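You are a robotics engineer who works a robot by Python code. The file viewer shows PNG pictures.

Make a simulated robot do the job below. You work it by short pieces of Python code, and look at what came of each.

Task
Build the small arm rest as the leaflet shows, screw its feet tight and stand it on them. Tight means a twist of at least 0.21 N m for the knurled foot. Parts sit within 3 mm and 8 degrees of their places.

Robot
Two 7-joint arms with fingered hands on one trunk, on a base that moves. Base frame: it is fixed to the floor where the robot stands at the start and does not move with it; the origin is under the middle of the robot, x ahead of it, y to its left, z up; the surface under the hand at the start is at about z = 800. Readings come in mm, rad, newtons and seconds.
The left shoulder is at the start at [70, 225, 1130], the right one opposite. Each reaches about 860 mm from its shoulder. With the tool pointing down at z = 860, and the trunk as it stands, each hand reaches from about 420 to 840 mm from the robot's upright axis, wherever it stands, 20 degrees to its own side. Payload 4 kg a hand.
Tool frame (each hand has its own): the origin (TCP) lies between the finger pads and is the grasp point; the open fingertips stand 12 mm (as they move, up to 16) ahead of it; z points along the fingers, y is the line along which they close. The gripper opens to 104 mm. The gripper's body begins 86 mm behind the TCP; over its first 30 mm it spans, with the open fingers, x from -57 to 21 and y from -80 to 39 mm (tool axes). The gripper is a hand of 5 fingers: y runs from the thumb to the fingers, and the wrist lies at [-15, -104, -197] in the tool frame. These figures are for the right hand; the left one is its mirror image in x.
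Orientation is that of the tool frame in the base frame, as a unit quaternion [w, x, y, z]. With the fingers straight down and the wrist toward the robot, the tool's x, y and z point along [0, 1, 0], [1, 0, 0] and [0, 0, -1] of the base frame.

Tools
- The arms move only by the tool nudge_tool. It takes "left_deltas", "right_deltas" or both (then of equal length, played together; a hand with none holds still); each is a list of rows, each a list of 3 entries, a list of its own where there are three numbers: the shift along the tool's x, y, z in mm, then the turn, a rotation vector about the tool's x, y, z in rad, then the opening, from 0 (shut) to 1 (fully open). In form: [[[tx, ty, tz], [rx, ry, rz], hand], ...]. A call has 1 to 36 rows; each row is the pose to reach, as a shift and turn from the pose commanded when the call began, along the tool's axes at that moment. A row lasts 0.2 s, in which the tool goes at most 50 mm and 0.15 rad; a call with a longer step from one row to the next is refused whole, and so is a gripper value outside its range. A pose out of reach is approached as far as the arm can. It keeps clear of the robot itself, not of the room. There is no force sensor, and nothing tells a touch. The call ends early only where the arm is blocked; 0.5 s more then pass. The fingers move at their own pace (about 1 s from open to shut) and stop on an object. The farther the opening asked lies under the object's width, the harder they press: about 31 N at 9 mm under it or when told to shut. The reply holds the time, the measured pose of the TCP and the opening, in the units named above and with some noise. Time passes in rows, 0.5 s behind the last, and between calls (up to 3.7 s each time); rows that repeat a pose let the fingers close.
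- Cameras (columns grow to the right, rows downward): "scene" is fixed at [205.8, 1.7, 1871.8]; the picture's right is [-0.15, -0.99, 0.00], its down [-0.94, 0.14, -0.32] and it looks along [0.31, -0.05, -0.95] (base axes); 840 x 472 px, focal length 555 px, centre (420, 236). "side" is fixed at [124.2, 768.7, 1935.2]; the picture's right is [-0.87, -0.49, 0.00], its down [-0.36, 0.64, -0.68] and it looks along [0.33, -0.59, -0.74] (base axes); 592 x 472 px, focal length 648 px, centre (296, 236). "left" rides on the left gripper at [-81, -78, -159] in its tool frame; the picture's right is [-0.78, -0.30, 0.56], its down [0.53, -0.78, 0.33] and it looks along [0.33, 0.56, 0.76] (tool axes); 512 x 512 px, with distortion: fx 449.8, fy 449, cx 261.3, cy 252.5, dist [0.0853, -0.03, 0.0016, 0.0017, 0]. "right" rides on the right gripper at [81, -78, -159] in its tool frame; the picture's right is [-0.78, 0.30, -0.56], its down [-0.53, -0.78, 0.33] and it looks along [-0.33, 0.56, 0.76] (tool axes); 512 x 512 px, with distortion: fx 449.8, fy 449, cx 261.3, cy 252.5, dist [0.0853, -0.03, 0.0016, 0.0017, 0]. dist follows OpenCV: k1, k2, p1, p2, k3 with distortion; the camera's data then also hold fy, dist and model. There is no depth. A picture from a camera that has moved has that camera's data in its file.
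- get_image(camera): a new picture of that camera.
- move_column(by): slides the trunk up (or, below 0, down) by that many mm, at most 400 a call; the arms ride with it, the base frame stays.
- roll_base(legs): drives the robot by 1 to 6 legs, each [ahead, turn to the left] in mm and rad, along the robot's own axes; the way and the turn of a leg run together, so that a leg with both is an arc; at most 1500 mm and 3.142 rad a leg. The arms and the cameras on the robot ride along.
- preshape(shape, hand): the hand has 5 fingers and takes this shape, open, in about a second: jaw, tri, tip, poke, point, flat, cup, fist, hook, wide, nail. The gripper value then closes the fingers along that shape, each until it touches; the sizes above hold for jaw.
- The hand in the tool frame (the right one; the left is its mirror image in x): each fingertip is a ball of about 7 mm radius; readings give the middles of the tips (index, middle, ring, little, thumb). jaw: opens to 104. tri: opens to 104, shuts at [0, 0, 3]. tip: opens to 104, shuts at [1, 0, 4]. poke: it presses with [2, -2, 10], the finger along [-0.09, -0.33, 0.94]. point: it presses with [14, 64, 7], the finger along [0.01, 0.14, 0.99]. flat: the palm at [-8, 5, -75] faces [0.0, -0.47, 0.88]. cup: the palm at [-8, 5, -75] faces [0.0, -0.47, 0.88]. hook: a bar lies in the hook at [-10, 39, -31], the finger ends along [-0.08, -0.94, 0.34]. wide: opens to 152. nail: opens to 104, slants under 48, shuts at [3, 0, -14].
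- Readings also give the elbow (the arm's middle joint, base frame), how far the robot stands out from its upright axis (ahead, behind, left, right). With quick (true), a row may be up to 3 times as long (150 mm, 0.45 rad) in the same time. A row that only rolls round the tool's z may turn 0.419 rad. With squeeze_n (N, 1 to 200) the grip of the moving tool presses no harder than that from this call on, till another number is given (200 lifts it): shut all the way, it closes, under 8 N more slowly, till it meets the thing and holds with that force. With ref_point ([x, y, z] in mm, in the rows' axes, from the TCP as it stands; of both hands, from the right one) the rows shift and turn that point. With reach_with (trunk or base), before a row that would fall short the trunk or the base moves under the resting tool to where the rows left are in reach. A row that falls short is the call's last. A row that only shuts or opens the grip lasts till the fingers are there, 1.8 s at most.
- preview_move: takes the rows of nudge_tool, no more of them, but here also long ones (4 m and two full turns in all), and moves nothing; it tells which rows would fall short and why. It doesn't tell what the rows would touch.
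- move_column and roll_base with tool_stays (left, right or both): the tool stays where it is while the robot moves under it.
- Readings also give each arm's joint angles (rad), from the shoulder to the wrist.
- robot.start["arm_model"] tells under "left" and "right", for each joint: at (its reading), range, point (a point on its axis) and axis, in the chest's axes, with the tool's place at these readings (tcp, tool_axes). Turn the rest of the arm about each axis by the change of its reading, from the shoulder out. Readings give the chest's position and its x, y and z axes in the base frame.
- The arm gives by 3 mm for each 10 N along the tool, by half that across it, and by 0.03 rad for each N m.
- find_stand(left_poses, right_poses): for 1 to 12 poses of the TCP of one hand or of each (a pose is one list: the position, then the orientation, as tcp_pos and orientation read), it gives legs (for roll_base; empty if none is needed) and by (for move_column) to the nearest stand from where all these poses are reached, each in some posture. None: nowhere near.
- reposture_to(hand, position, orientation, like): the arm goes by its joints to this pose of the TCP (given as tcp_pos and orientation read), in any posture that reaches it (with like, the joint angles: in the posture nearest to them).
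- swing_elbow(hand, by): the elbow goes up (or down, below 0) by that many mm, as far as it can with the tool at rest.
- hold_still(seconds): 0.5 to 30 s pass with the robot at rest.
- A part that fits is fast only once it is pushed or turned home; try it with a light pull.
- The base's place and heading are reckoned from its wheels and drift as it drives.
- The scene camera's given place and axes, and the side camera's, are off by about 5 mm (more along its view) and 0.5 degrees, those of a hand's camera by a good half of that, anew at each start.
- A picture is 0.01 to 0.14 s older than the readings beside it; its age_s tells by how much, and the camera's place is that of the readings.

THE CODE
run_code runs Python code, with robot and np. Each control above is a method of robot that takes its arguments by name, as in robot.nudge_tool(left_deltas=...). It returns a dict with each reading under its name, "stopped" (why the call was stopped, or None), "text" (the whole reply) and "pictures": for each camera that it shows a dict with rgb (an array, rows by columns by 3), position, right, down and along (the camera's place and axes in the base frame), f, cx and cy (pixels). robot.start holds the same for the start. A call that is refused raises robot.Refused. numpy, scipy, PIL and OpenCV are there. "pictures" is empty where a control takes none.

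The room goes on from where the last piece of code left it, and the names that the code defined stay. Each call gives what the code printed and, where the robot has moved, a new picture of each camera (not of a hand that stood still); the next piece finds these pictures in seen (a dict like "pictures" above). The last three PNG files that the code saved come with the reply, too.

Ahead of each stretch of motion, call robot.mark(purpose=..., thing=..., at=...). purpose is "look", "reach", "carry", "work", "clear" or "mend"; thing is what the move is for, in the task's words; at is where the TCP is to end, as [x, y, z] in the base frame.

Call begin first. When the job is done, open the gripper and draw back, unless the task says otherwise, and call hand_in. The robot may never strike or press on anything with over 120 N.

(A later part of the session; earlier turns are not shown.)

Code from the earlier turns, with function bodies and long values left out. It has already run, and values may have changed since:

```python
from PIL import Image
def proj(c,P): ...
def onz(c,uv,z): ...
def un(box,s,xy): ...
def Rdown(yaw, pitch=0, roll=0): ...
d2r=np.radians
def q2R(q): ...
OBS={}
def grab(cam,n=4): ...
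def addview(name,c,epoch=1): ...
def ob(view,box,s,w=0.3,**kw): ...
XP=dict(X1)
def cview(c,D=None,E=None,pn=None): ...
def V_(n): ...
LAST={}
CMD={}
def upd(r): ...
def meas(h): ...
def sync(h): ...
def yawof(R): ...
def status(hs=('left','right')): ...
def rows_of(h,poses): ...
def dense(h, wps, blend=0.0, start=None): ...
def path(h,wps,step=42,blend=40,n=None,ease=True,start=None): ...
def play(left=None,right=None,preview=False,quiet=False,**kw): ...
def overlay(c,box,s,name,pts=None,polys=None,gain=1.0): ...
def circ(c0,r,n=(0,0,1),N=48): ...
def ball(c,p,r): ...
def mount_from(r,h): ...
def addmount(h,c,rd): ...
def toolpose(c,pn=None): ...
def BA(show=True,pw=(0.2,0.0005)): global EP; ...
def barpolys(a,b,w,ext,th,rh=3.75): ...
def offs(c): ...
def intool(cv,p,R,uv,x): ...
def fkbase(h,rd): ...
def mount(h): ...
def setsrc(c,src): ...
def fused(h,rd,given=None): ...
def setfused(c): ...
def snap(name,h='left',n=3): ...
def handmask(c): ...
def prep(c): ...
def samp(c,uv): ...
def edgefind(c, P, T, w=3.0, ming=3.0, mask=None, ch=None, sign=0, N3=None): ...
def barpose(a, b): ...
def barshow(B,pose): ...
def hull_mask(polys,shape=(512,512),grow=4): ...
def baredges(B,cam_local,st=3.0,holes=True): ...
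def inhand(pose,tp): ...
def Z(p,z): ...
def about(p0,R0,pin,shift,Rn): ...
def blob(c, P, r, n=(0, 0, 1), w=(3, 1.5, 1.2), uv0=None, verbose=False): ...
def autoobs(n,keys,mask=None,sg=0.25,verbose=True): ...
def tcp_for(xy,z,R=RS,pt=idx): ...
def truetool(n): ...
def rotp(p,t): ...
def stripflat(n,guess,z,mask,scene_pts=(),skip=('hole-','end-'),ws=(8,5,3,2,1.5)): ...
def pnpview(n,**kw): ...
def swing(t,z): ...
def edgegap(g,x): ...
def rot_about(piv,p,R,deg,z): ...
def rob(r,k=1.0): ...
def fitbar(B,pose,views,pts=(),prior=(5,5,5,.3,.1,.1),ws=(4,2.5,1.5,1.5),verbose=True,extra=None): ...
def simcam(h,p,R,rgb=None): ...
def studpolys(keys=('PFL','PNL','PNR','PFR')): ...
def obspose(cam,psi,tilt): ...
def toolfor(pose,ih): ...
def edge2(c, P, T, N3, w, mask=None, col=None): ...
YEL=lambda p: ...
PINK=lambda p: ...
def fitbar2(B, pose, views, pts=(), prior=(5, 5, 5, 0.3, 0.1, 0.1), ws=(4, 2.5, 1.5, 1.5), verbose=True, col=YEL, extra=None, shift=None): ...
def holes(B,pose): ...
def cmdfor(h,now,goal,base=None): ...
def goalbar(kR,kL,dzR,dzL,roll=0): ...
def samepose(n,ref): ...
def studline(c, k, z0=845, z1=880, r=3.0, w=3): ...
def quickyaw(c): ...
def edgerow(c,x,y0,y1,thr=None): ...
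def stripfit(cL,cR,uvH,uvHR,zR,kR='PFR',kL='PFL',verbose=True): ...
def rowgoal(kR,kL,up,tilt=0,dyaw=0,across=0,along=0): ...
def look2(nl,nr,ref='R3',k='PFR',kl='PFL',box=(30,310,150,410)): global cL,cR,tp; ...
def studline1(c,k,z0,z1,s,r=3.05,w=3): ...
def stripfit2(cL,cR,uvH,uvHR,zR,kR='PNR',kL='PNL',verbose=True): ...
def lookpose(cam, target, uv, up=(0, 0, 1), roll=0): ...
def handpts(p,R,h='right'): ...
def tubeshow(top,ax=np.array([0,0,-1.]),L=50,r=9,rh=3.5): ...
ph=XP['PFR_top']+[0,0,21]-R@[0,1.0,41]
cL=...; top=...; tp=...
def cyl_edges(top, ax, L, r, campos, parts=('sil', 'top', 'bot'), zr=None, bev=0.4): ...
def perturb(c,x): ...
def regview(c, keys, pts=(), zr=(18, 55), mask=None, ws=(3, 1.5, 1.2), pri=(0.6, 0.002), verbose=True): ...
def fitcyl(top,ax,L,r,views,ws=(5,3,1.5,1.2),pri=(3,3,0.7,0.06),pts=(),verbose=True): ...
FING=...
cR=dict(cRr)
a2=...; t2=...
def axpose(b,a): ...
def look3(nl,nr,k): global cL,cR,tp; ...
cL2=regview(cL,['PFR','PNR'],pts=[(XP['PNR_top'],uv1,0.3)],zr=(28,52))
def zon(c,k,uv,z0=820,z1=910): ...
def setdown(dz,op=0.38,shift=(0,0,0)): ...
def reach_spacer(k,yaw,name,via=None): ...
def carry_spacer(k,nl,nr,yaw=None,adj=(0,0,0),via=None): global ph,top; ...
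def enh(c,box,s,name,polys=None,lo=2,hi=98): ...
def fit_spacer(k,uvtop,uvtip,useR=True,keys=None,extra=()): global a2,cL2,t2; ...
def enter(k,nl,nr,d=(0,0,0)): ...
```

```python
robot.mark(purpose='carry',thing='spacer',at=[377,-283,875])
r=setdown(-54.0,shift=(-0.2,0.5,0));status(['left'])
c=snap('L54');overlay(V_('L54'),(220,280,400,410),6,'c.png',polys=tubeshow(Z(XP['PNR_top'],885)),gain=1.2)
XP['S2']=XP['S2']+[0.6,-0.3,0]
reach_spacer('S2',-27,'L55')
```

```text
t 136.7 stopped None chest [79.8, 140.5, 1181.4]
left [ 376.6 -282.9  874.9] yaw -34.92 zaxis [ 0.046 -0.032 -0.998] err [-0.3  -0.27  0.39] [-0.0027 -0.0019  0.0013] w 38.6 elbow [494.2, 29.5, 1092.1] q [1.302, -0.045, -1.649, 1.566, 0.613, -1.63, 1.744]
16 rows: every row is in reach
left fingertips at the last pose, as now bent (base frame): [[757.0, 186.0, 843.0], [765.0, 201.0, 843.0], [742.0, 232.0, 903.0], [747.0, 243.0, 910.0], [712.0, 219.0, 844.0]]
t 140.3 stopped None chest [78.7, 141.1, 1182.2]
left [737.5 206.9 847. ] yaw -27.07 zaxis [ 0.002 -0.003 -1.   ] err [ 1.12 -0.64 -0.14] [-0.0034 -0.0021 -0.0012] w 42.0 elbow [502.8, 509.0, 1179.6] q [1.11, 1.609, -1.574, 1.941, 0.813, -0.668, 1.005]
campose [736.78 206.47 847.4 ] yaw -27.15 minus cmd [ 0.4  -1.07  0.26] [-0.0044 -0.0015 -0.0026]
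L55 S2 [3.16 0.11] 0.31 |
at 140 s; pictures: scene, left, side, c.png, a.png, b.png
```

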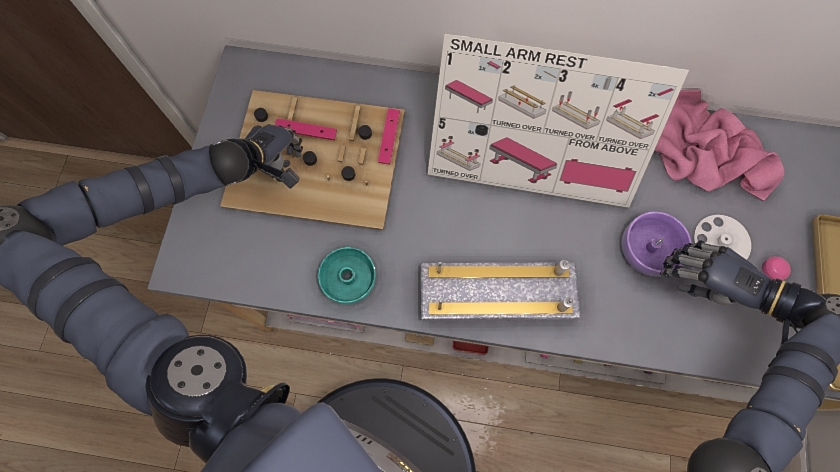

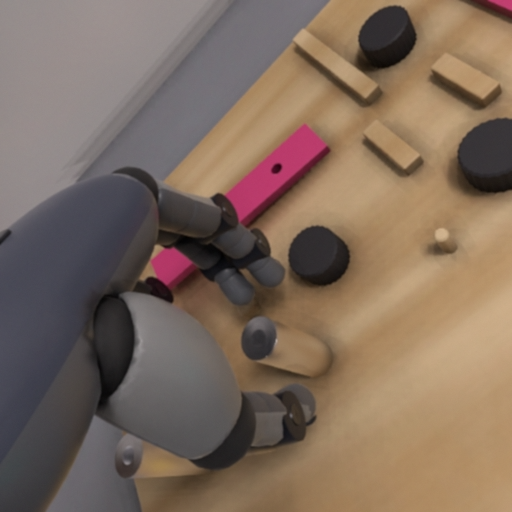

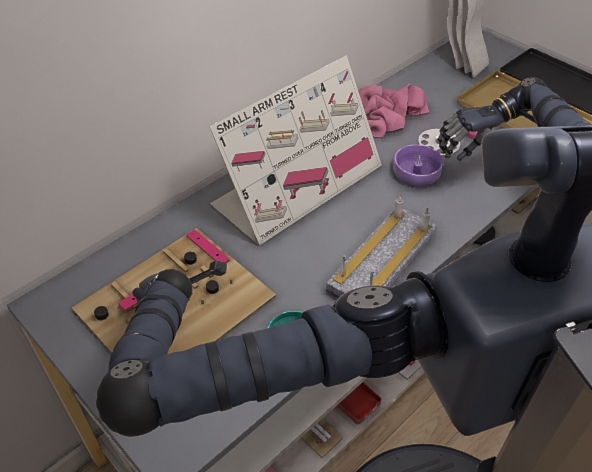

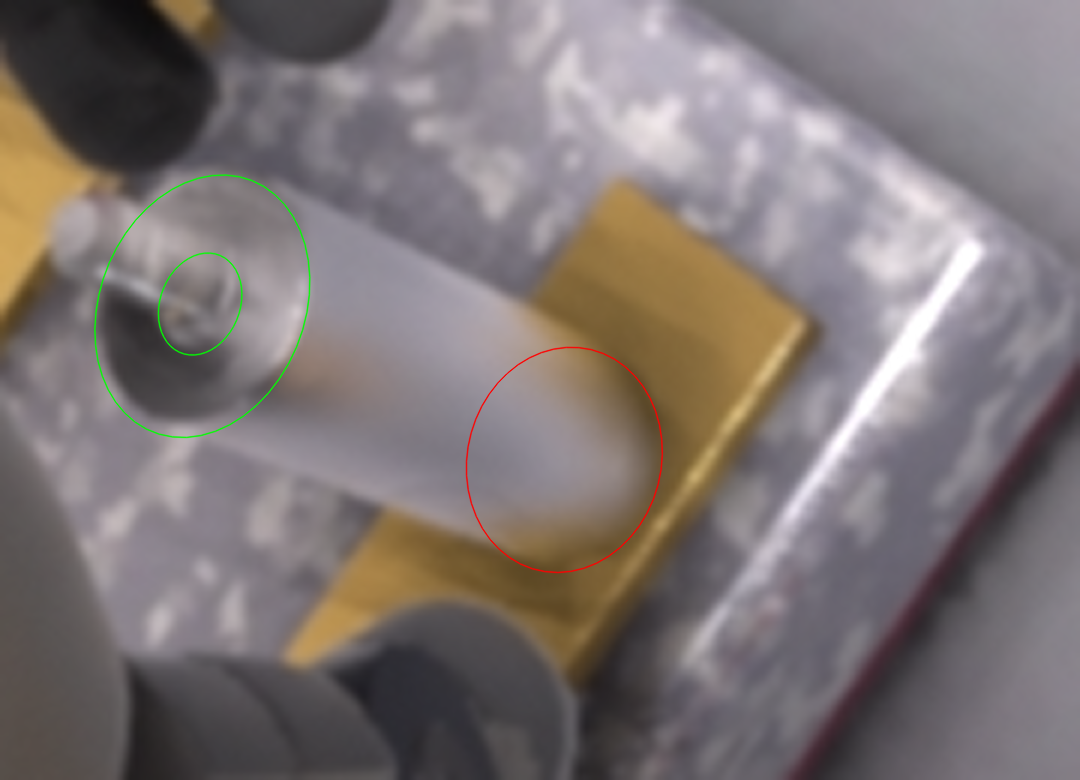

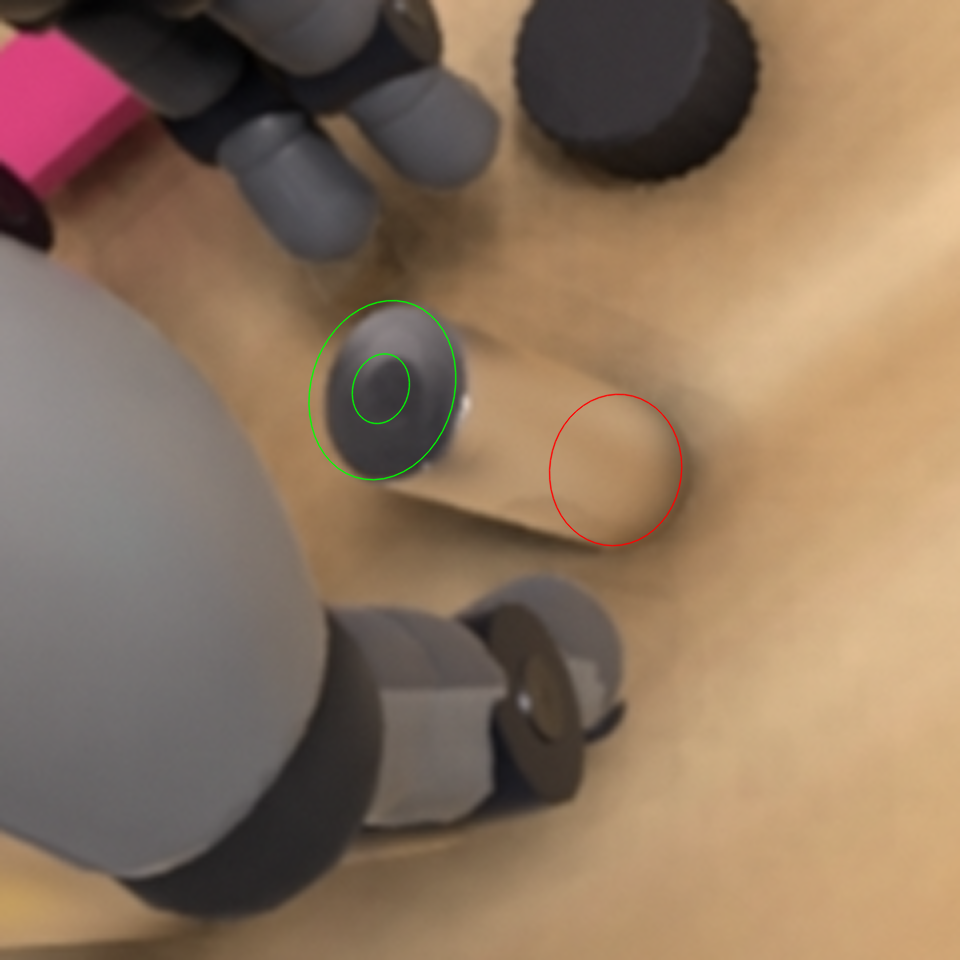

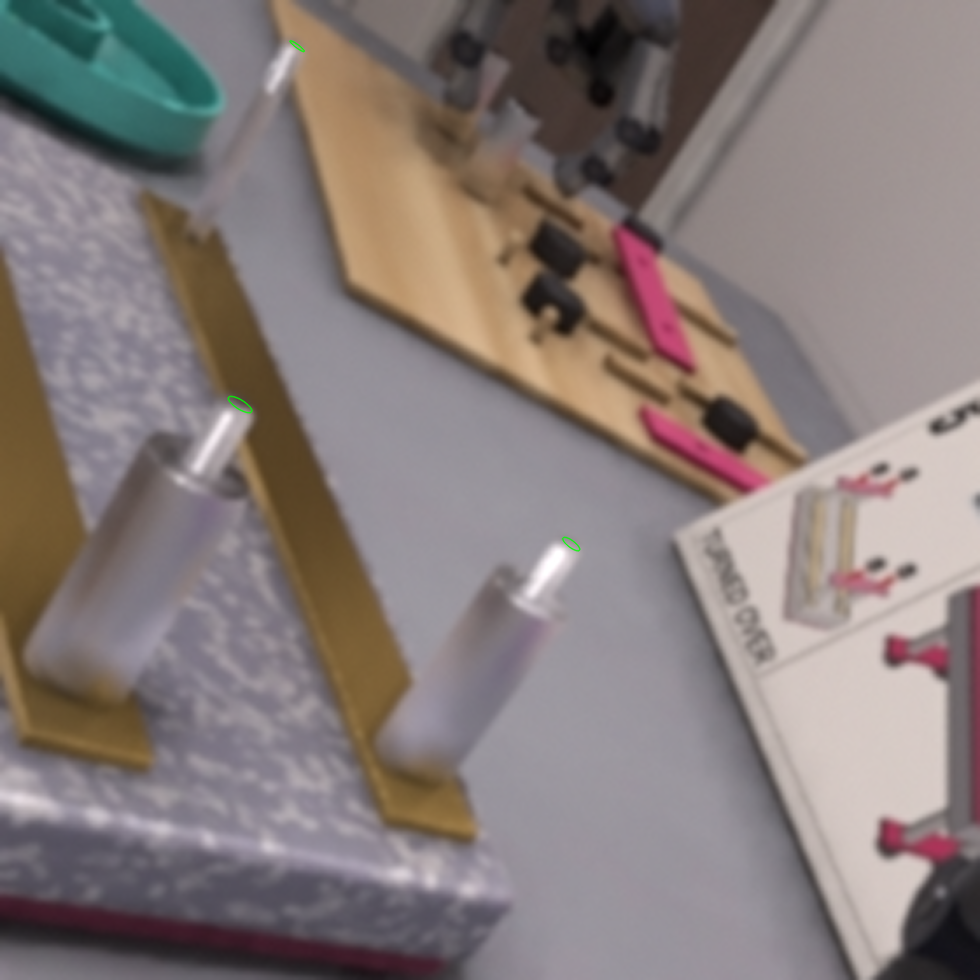

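```python
del OBS['L55']['S2']
carry_spacer('PFL','L56','R20',adj=(-0.3,-1.3,0))
```

```text
width 11.4 [[-8.7, 9.1, 4.7], [9.0, 10.0, 3.8], [0.5, -18.1, 2.7]]
11 rows: every row is in reach
left fingertips at the last pose, as now bent (base frame): [[481.0, -78.0, 957.0], [490.0, -64.0, 957.0], [483.0, -41.0, 1016.0], [486.0, -30.0, 1023.0], [461.0, -58.0, 958.0]]
t 144.7 stopped None chest [79.7, 141.6, 1179.9]
left [477.3 -66.2 962.4] yaw -27.07 zaxis [ 0.004 -0.002 -1.   ] err [-0.11 -0.62  1.35] [-0.0024 -0.0038 -0.0012] w 8.3 elbow [604.9, 219.1, 1130.1] q [1.391, 0.637, -1.473, 2.327, 0.826, -1.859, 1.805]
campose [477.24 -66.   961.69] yaw -27.08 minus cmd [-0.17 -0.43  0.64] [-0.0025 -0.0039 -0.0014]
[[-9.3, 6.8, 4.2], [8.9, 10.3, 4.3], [1.6, -15.1, 2.8]]
at 145 s; pictures: scene, left, side, a.png, b.png
```

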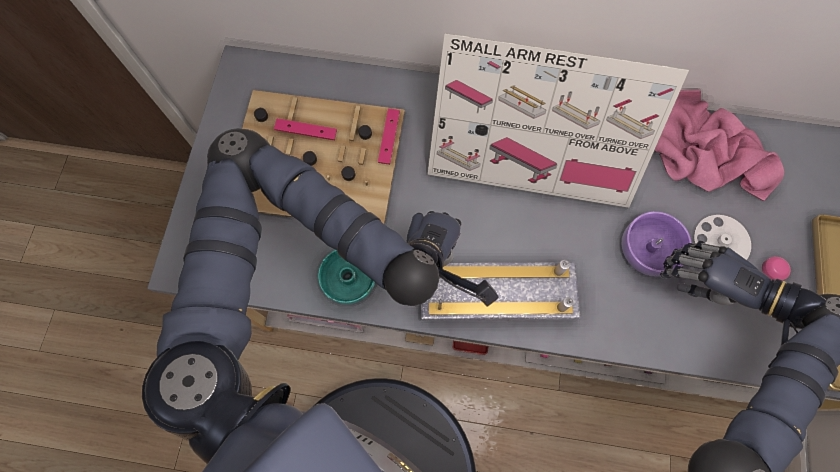

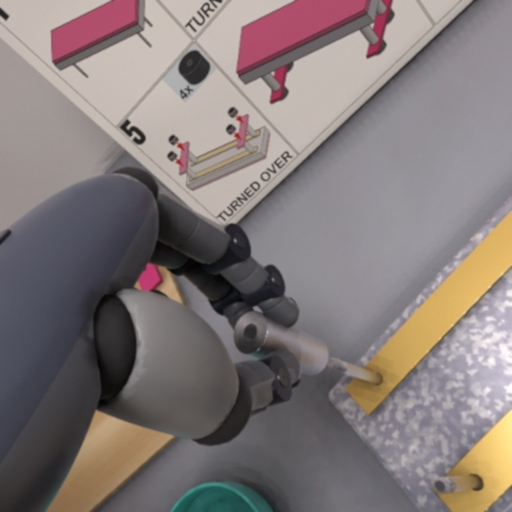

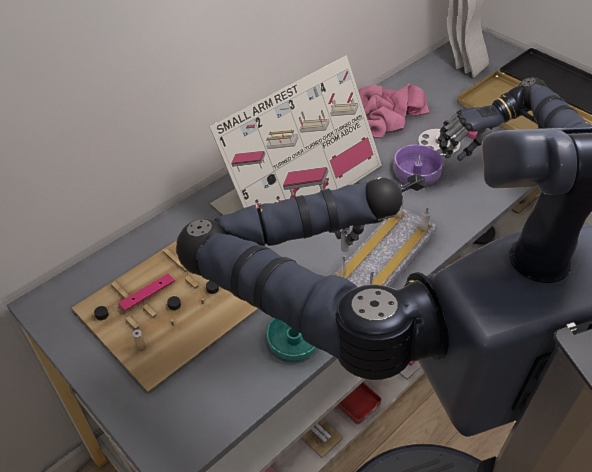

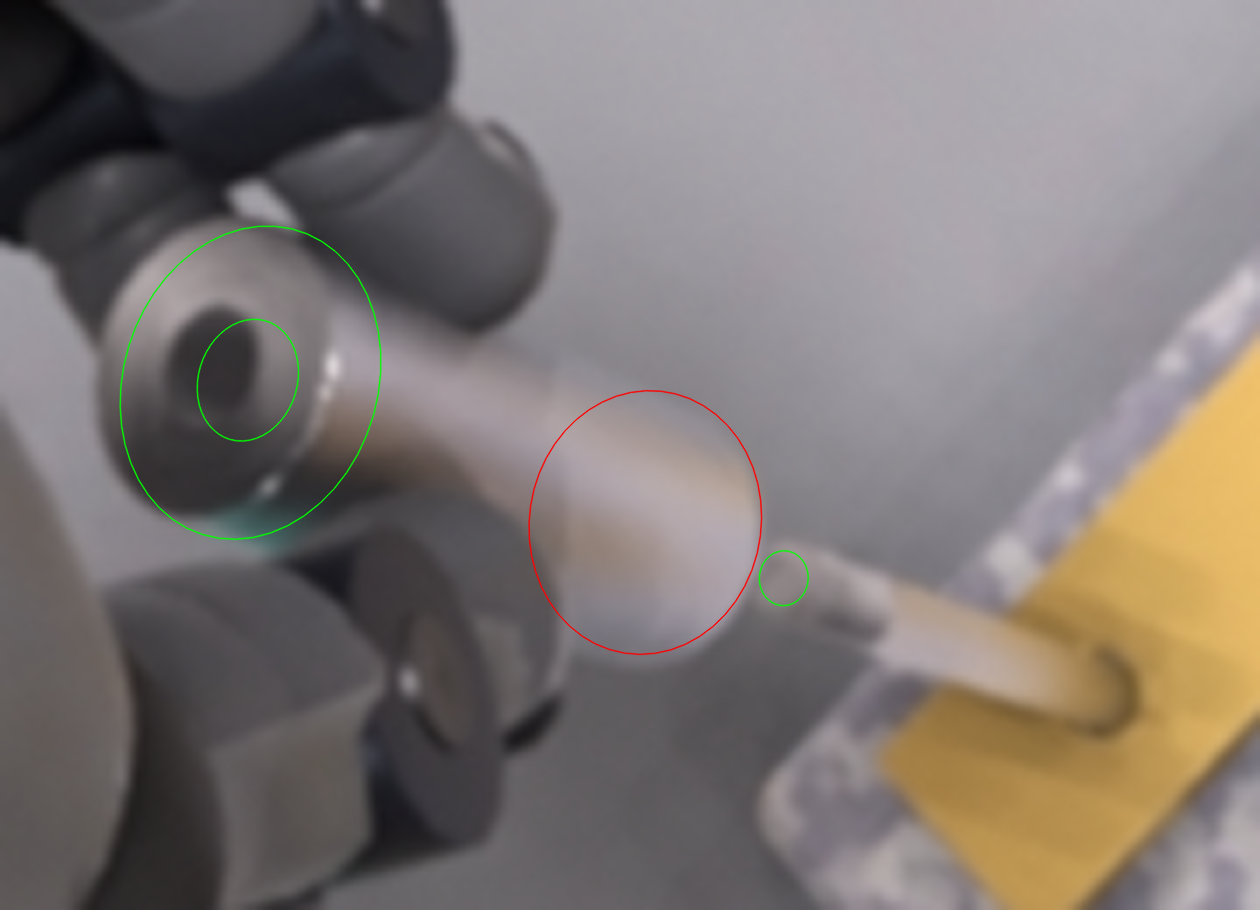

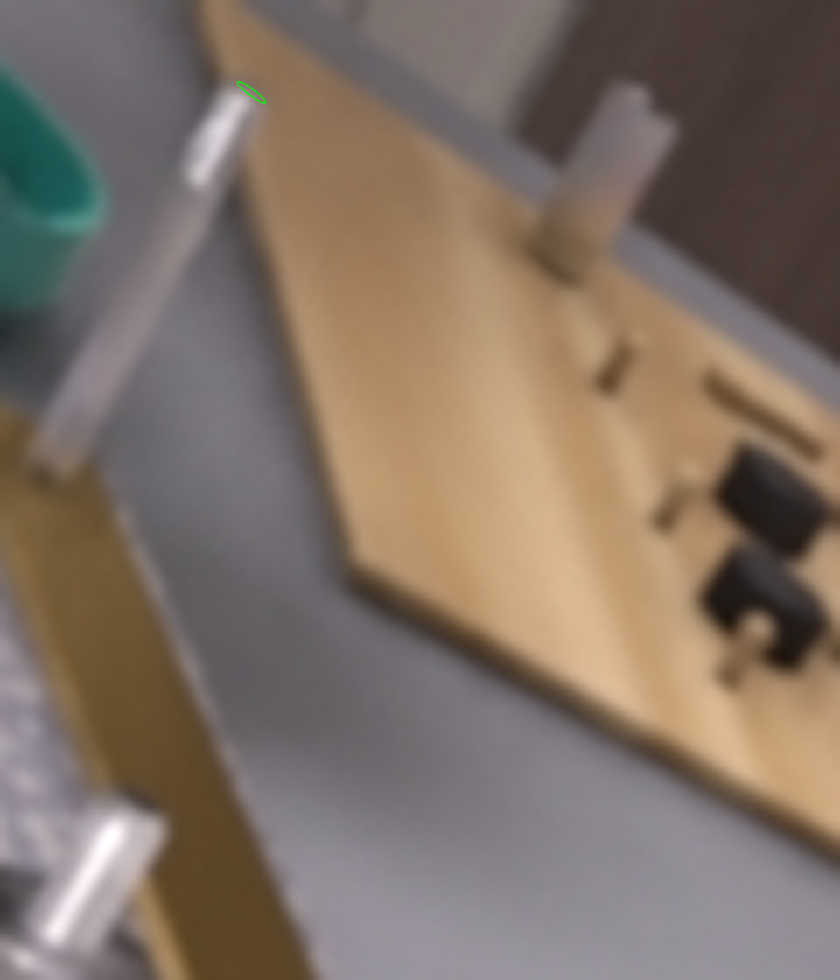

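```python
uv1,q=blob(cL,XP['PNL_top'],2.0,verbose=True)
def fit_spacerL(k,uvtop,pts,keys,ztop=-10.3):
    global cL2,t2,a2
    cL2=regview(cL,keys,pts=pts)
    z0=(tp[0]+tp[1]@[0,0,ztop])[2];t0=onz(cL2,uvtop,z0);b0=tp[0]+tp[1]@[1,-1.2,50+ztop]
    t2,a2=fitcyl(t0,b0-t0,50,9,[(cL2,FING,('sil','bot'),(18,48),0.25)],ws=(4,3,2,1.2),pts=[(cL2,0,uvtop,0.4)]);print('left only: bottom-tip',t2+50*a2-XP[k+'_top'],'axis',a2)
    print('in hand top',tp[1].T@(t2-tp[0]),'bottom',tp[1].T@(t2+50*a2-tp[0]))
    i1=enh(cL2,(275,315,355,395),9,None,lo=15,hi=92);i2=enh(cL2,(275,315,355,395),9,None,polys=tubeshow(t2,a2)+[circ(XP[k+'_top'],2.0)],lo=15,hi=92)
    Image.fromarray(np.hstack([i1,i2])).save('a.png')
fit_spacerL('PFL',un((220,280),7,(213,365)),[(XP['PFL_top'],un((220,280),7,(785,579)),0.5),(XP['PNL_top'],uv1,0.3)],['PFL'])
```

```text
r 1.89 q 0.07 n 32
 reg left [ 0.09 -0.22 -0.09] [-0.8 -0.4  0.8] [('PFLsil-1', 25, 0.01), ('PFLsil+1', 25, 0.01)] [[0.37, -0.52], [-0.1, 0.12]]
 fit [('lsil-1', 10, 0.01, 0.16), ('lbot', 17, 0.02, 0.09)] moved [-0.12 -0.09  0.18]
left only: bottom-tip [-1.08 -0.41 23.47] axis [-0.04  0.01 -1.  ]
in hand top [  1.19   0.58 -10.47] bottom [ 0.62 -1.8  39.47]
at 145 s; pictures: a.png
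```

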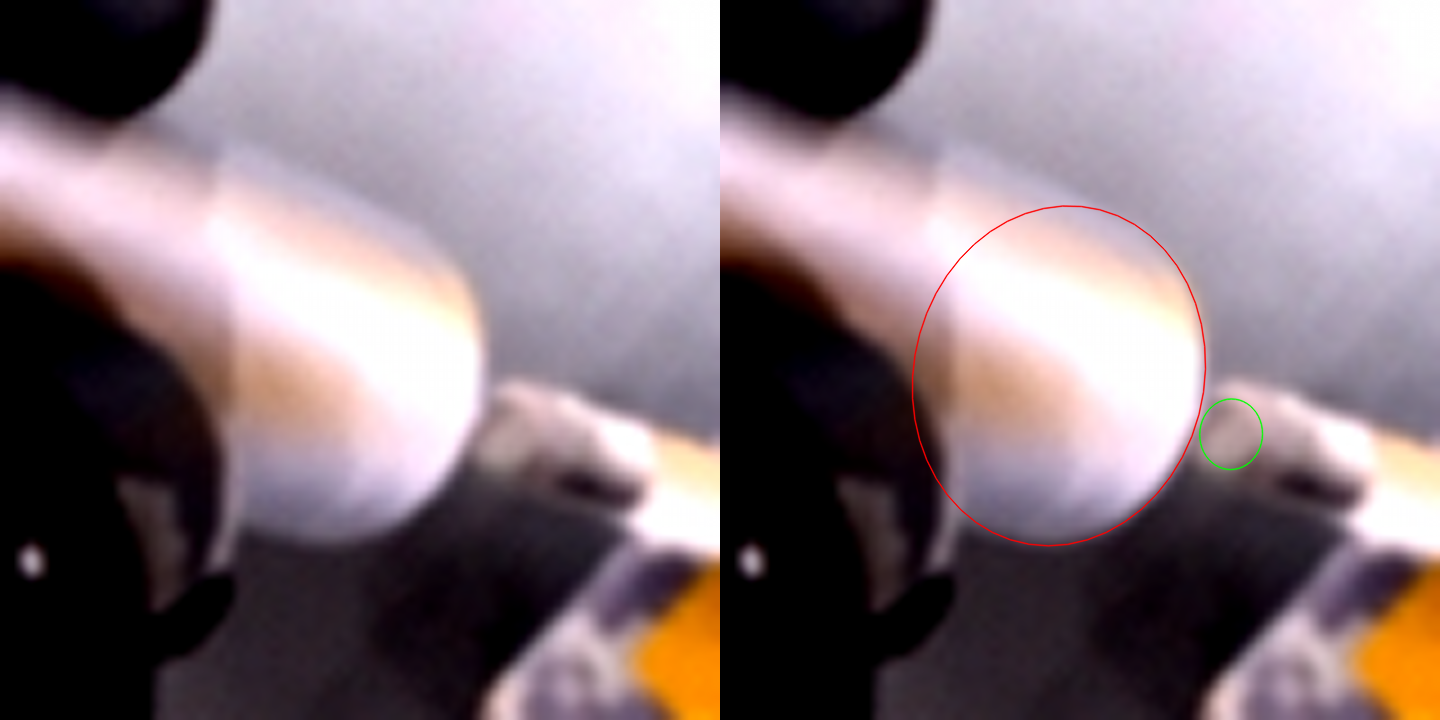

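```python
OBS['L56']['PNL_top']=(uv1,0.25)
enter('PFL','L57','R21')
```

```text
t 146.1 stopped None chest [78.2, 142.6, 1179.4]
left [476.6 -65.1 934.6] yaw -27.02 zaxis [ 0.051 -0.018 -0.999] err [-0.19 -0.29  5.99] [-0.009  -0.0072 -0.0003] w 9.9 elbow [602.2, 218.0, 1116.4] q [1.337, 0.627, -1.546, 2.332, 0.689, -1.855, 1.833]
campose [476.89 -64.94 934.66] yaw -26.95 minus cmd [ 0.11 -0.12  6.05] [-0.0081 -0.0065  0.0009]
[[-9.1, 7.0, 3.3], [9.7, 10.5, 3.0], [1.1, -13.4, 1.8]]
at 146 s; pictures: scene, left, side, a.png, b.png
```

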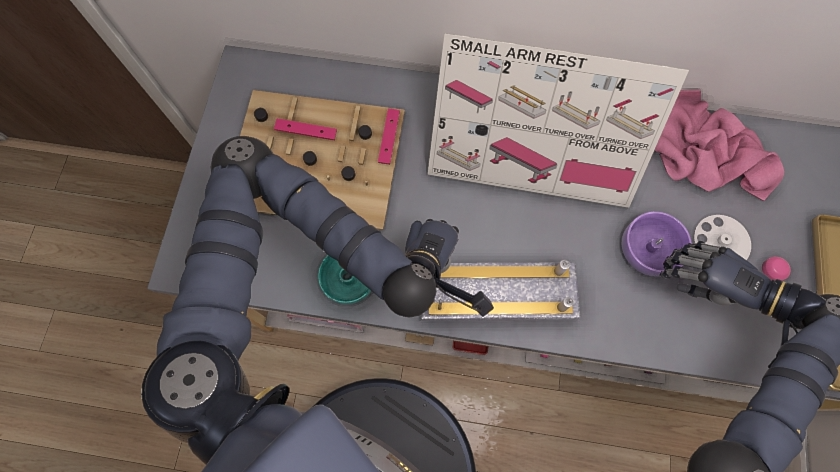

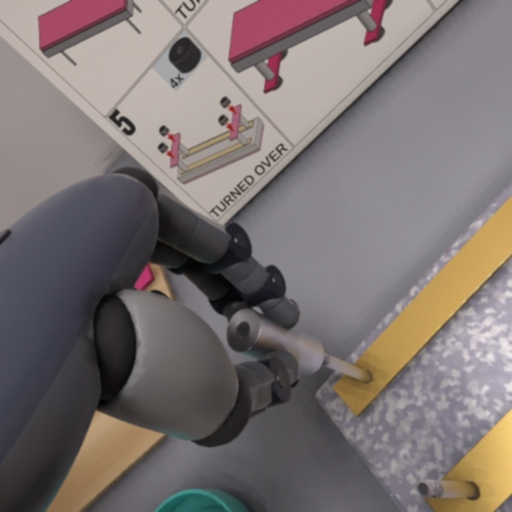

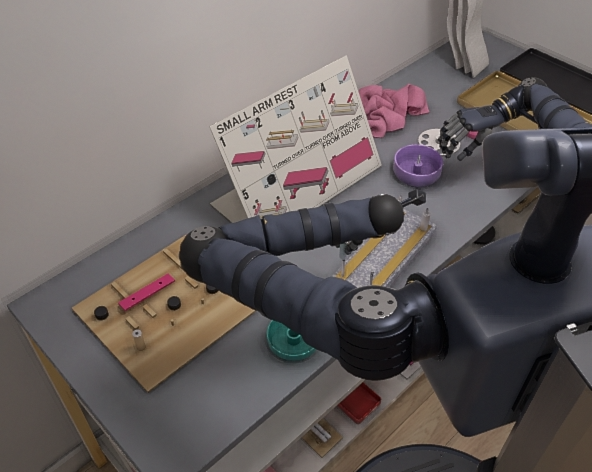

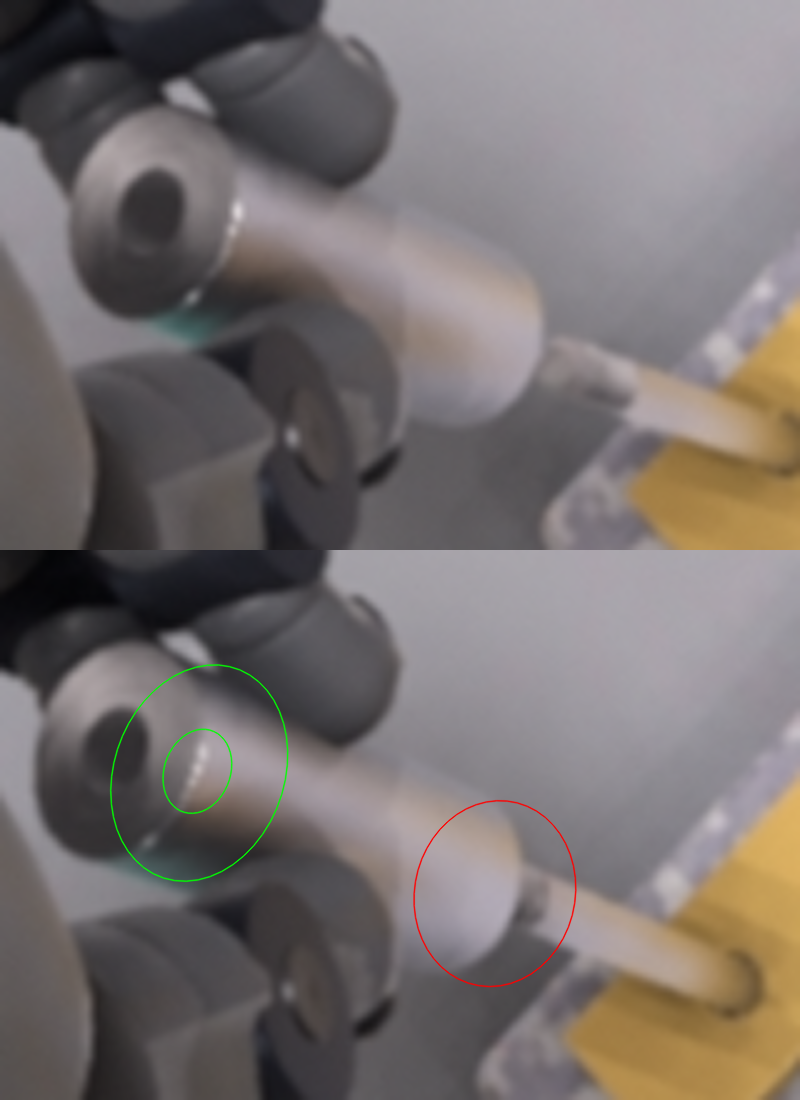

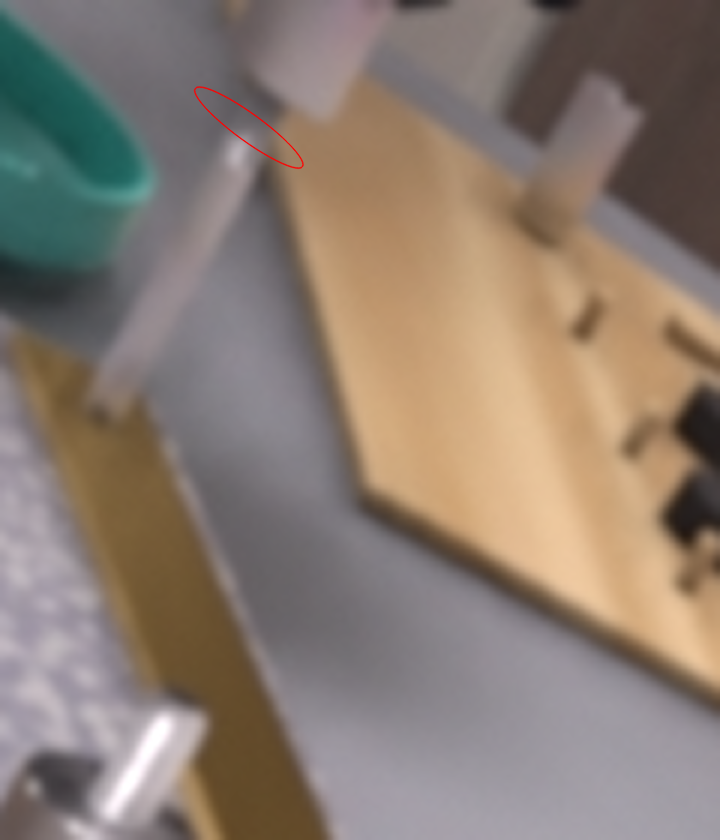

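```python
uv1,q=blob(cL,XP['PNL_top'],2.0,verbose=True)
cL2=regview(cL,['PFL'],pts=[(XP['PNL_top'],uv1,0.3)],zr=(16,55))
uvtop=un((220,290),5,(116,745-550));zt=XP['PFL_top'][2]+49.8
t0=onz(cL2,uvtop,zt);b0=XP['PFL_top']+[0,0,-0.2]
t1,a1=fitcyl(t0,b0-t0,50,9,[(cL2,FING,('sil','bot'),(22,48),0.25)],ws=(4,3,2,1.2),pts=[(cL2,0,uvtop,0.4)],pri=(3,3,0.3,0.06));print('left only: bottom-tip',t1+50*a1-XP['PFL_top'],'axis',a1)
t2,a2=fitcyl(t1,a1,50,9,[(cL2,FING,('sil','bot'),(22,48),0.25),(cR,None,('sil','bot'),(36,49),0.3)],ws=(3,2,1.5),pts=[(cL2,0,uvtop,0.4)],pri=(3,3,0.3,0.06));print('both: bottom-tip',t2+50*a2-XP['PFL_top'],'axis',a2)
print('in hand top',tp[1].T@(t2-tp[0]),'bottom',tp[1].T@(t2+50*a2-tp[0]))
i1=enh(cL2,(275,315,355,395),9,None,lo=15,hi=97);i2=enh(cL2,(275,315,355,395),9,None,polys=tubeshow(t2,a2)+[circ(XP['PFL_top'],2.0)],lo=15,hi=97)
Image.fromarray(np.hstack([i1,i2])).save('a.png')
overlay(cR,(50,0,120,70),13,'b.png',polys=tubeshow(t2,a2)+[circ(XP['PFL_top']-[0,0,z],3.0) for z in(10,30)],gain=1.3)
```

```text
r 1.89 q 0.10 n 32
 reg left [0.18 0.55 0.18] [ 1.  -0.5  0.1] [('PFLsil-1', 26, 0.03), ('PFLsil+1', 26, -0.01)] [[0.05, -0.03]]
 fit [('lsil-1', 11, 0.02, 0.57), ('lbot', 16, -0.0, 0.13)] moved [-0.02 -0.03  0.04]
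left only: bottom-tip [ 0.73  1.59 -0.15] axis [-0.02 -0.   -1.  ]
 fit [('lsil-1', 12, -0.02, 0.65), ('lbot', 16, 0.07, 0.16), ('rsil-1', 9, 0.33, 0.12), ('rbot', 16, 0.0, 0.54)] moved [ 0.39  0.11 -0.44]
both: bottom-tip [ 1.04  1.64 -0.58] axis [-0.02 -0.   -1.  ]
in hand top [  3.44   1.85 -13.39] bottom [ 2.32 -1.79 36.47]
at 146 s; pictures: a.png, b.png
```

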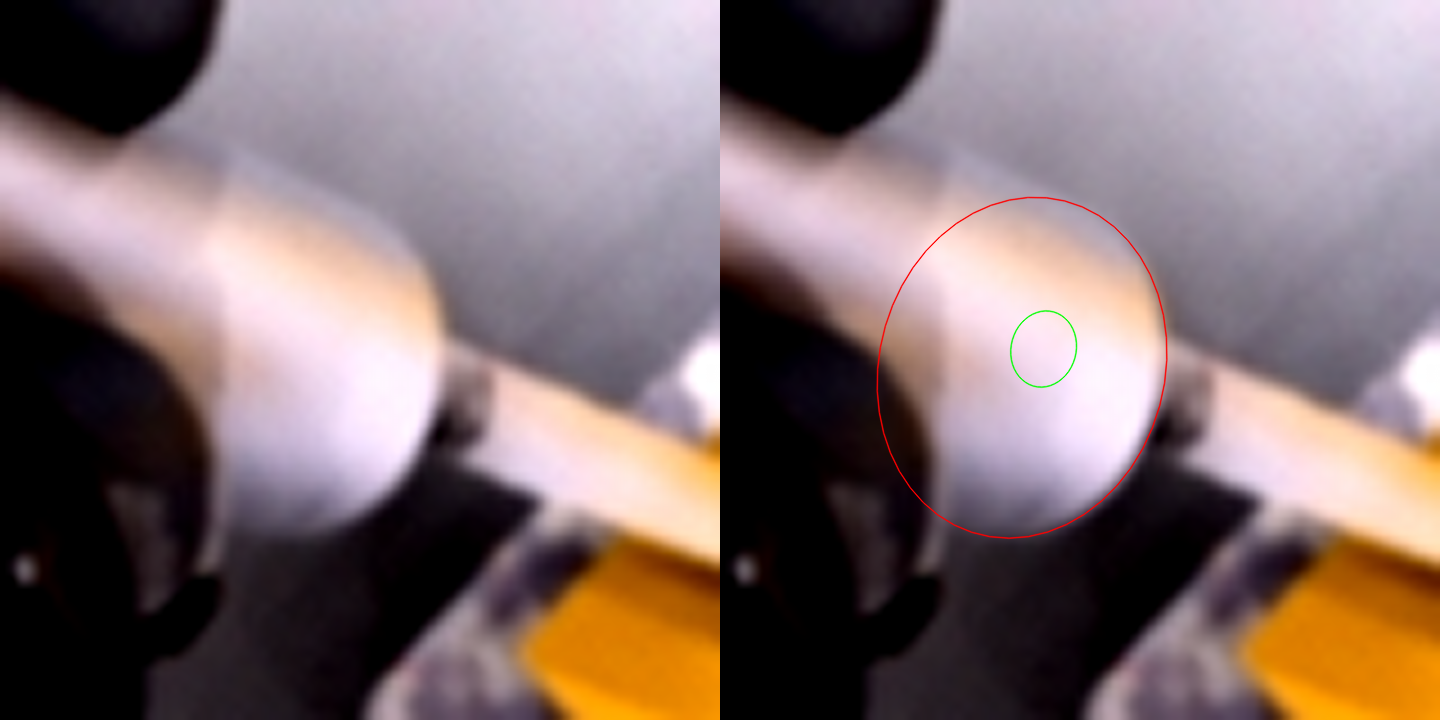

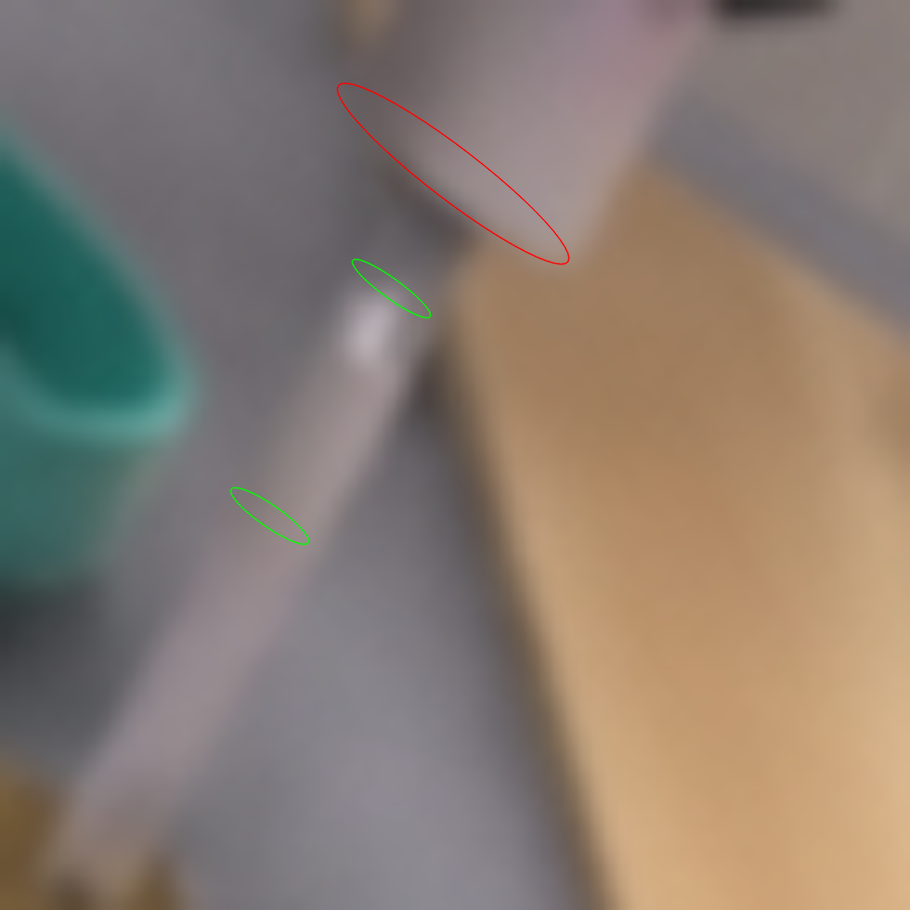

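```python
robot.mark(purpose='mend',thing='spacer',at=[476,-66,937])
p,R=CMD['left']
r=play(left=[(p+[0,0,7.5],R,0.0),(p+[-0.9,-1.6,9.0],R,0.0)])
look3('L58','R22','PFL')
uv1,q=blob(cL,XP['PNL_top'],2.0,verbose=True)
cL2=regview(cL,['PFL'],pts=[(XP['PNL_top'],uv1,0.3)],zr=(16,55))
t0=tp[0]+tp[1]@[3.2,1.5,-12.5];b0=tp[0]+tp[1]@[2.1,-1.8,37.4]
uvtop,q=blob(cL2,t0,3.5,n=-(b0-t0)/50,verbose=True)
t2,a2=fitcyl(t0,b0-t0,50,9,[(cL2,FING,('sil','bot'),(22,48),0.25),(cR,None,('sil','bot'),(36,49),0.3)],ws=(4,3,2,1.5),pts=[(cL2,0,uvtop,0.5)],pri=(3,3,1.0,0.06));print('both: bottom-tip',t2+50*a2-XP['PFL_top'],'axis',a2)
print('in hand top',tp[1].T@(t2-tp[0]),'bottom',tp[1].T@(t2+50*a2-tp[0]))
enh(cL2,(215,300,355,395),9,'a.png',polys=tubeshow(t2,a2)+[circ(XP['PFL_top'],2.0)],lo=5,hi=99)
overlay(cR,(50,0,120,70),13,'b.png',polys=tubeshow(t2,a2)+[circ(XP['PFL_top']-[0,0,z],3.0) for z in(10,30)],gain=1.3)
```

```text
t 146.9 stopped None chest [78.7, 140.7, 1179.6]
left [476.1 -66.4 937.1] yaw -27.08 zaxis [ 0.044 -0.011 -0.999] err [ 0.21  0.01 -0.51] [-0.0015 -0.0003 -0.0013] w 9.7 elbow [601.3, 212.4, 1115.8] q [1.342, 0.618, -1.536, 2.33, 0.709, -1.864, 1.829]
campose [474.96 -66.81 937.47] yaw -27.13 minus cmd [-0.92 -0.39 -0.14] [-0.0003 -0.0006 -0.002 ]
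[[-8.4, 8.3, 4.1], [9.7, 10.5, 3.0], [0.2, -14.0, 2.3]]
r 1.91 q 0.10 n 32
 reg left [0.35 0.29 0.07] [ 0.7 -0.8  0.3] [('PFLsil-1', 26, 0.07), ('PFLsil+1', 26, 0.03)] [[0.02, 0.03]]
r 3.50 q 0.22 n 31
 fit [('lsil-1', 12, 0.01, 0.53), ('lbot', 17, -0.07, 0.15), ('rsil-1', 9, -0.06, 0.09), ('rbot', 16, 0.12, 0.39)] moved [-0.   -0.28 -0.26]
both: bottom-tip [-1.15 -0.74  1.07] axis [-0.02 -0.01 -1.  ]
in hand top [  2.95   1.62 -12.24] bottom [ 1.58 -1.53 37.64]
at 147 s; pictures: scene, side, a.png, b.png
```

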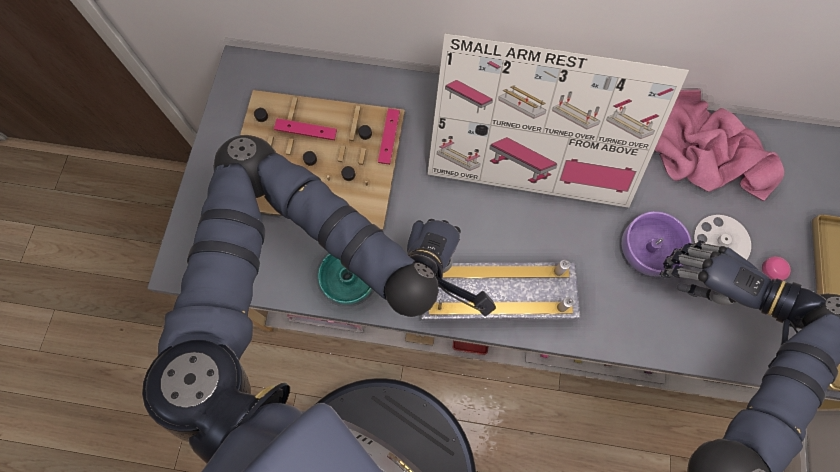

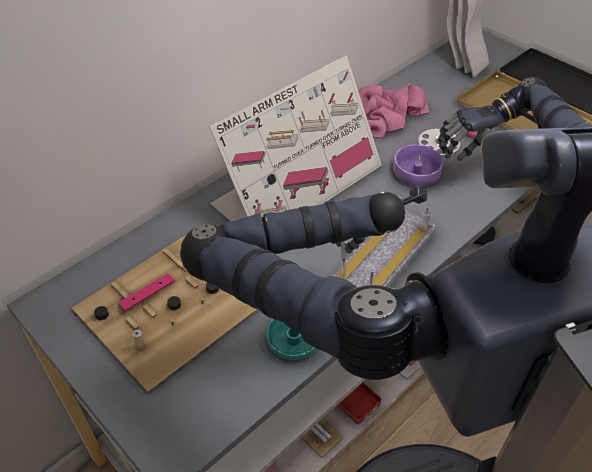

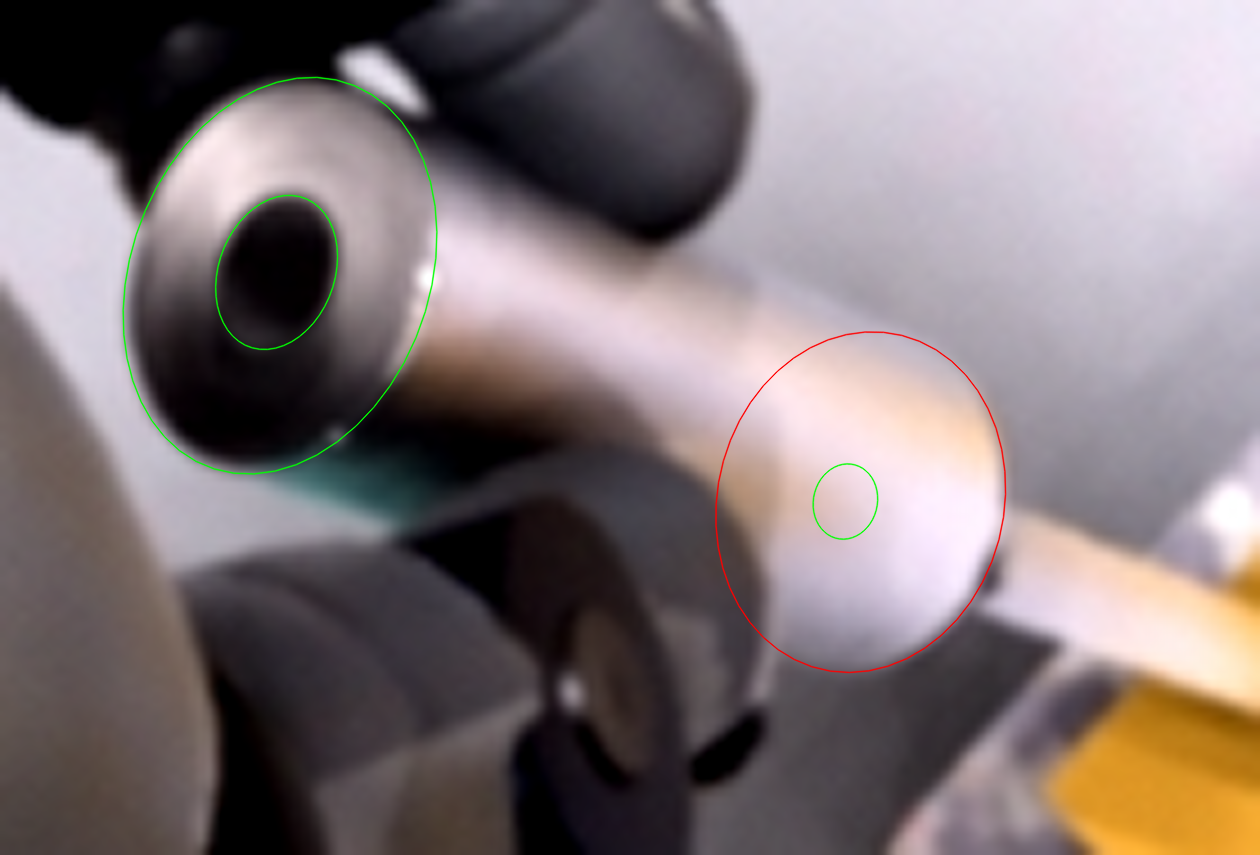

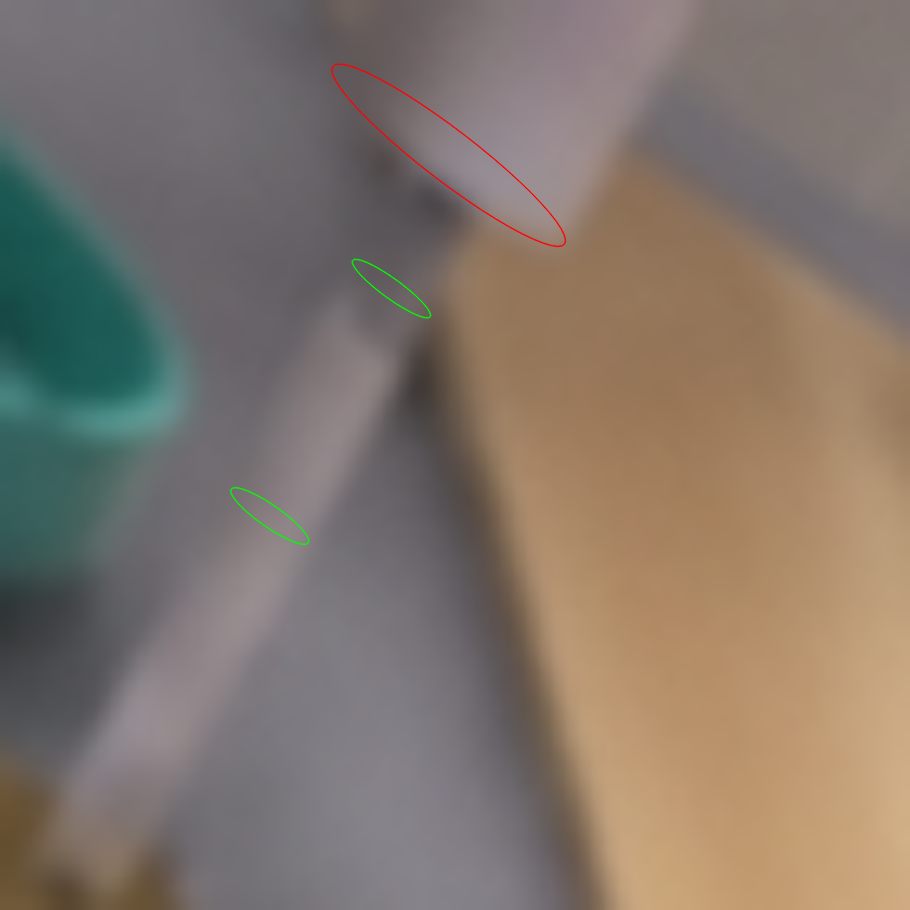

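```python
robot.mark(purpose='carry',thing='spacer',at=[477,-66,874])
now=axpose(t2+50*a2,a2)
Lp=[(*cmdfor('left',now,(XP['PFL_top']+[0,0,z],np.eye(3))),0.0) for z in(0.6,-2.5,-7)]
r=play(left=Lp);prev=cL;look3('L59','R23','PFL');tt=XP['PFL_top']+[0,0,43]
i1=overlay(cL,(220,290,380,400),5,None,polys=tubeshow(tt),gain=1.2);i0=overlay(prev,(220,290,380,400),5,None,gain=1.2);Image.fromarray(np.vstack([i0,i1])).save('a.png')
```

```text
t 147.9 stopped None chest [78.7, 141.5, 1180.8]
left [476.6 -66.4 928.7] yaw -27.05 zaxis [ 0.062 -0.002 -0.998] err [ 0.47 -0.53 -0.82] [0.0022 0.0057 0.0001] w 9.8 elbow [599.3, 211.0, 1115.7] q [1.34, 0.607, -1.574, 2.325, 0.675, -1.864, 1.841]
campose [475.51 -66.54 929.88] yaw -27.22 minus cmd [-0.62 -0.67  0.36] [ 0.001   0.0043 -0.0028]
[[-8.9, 7.7, 3.7], [9.7, 10.5, 3.0], [-0.5, -15.3, 2.6]]
at 148 s; pictures: scene, left, side, a.png
```

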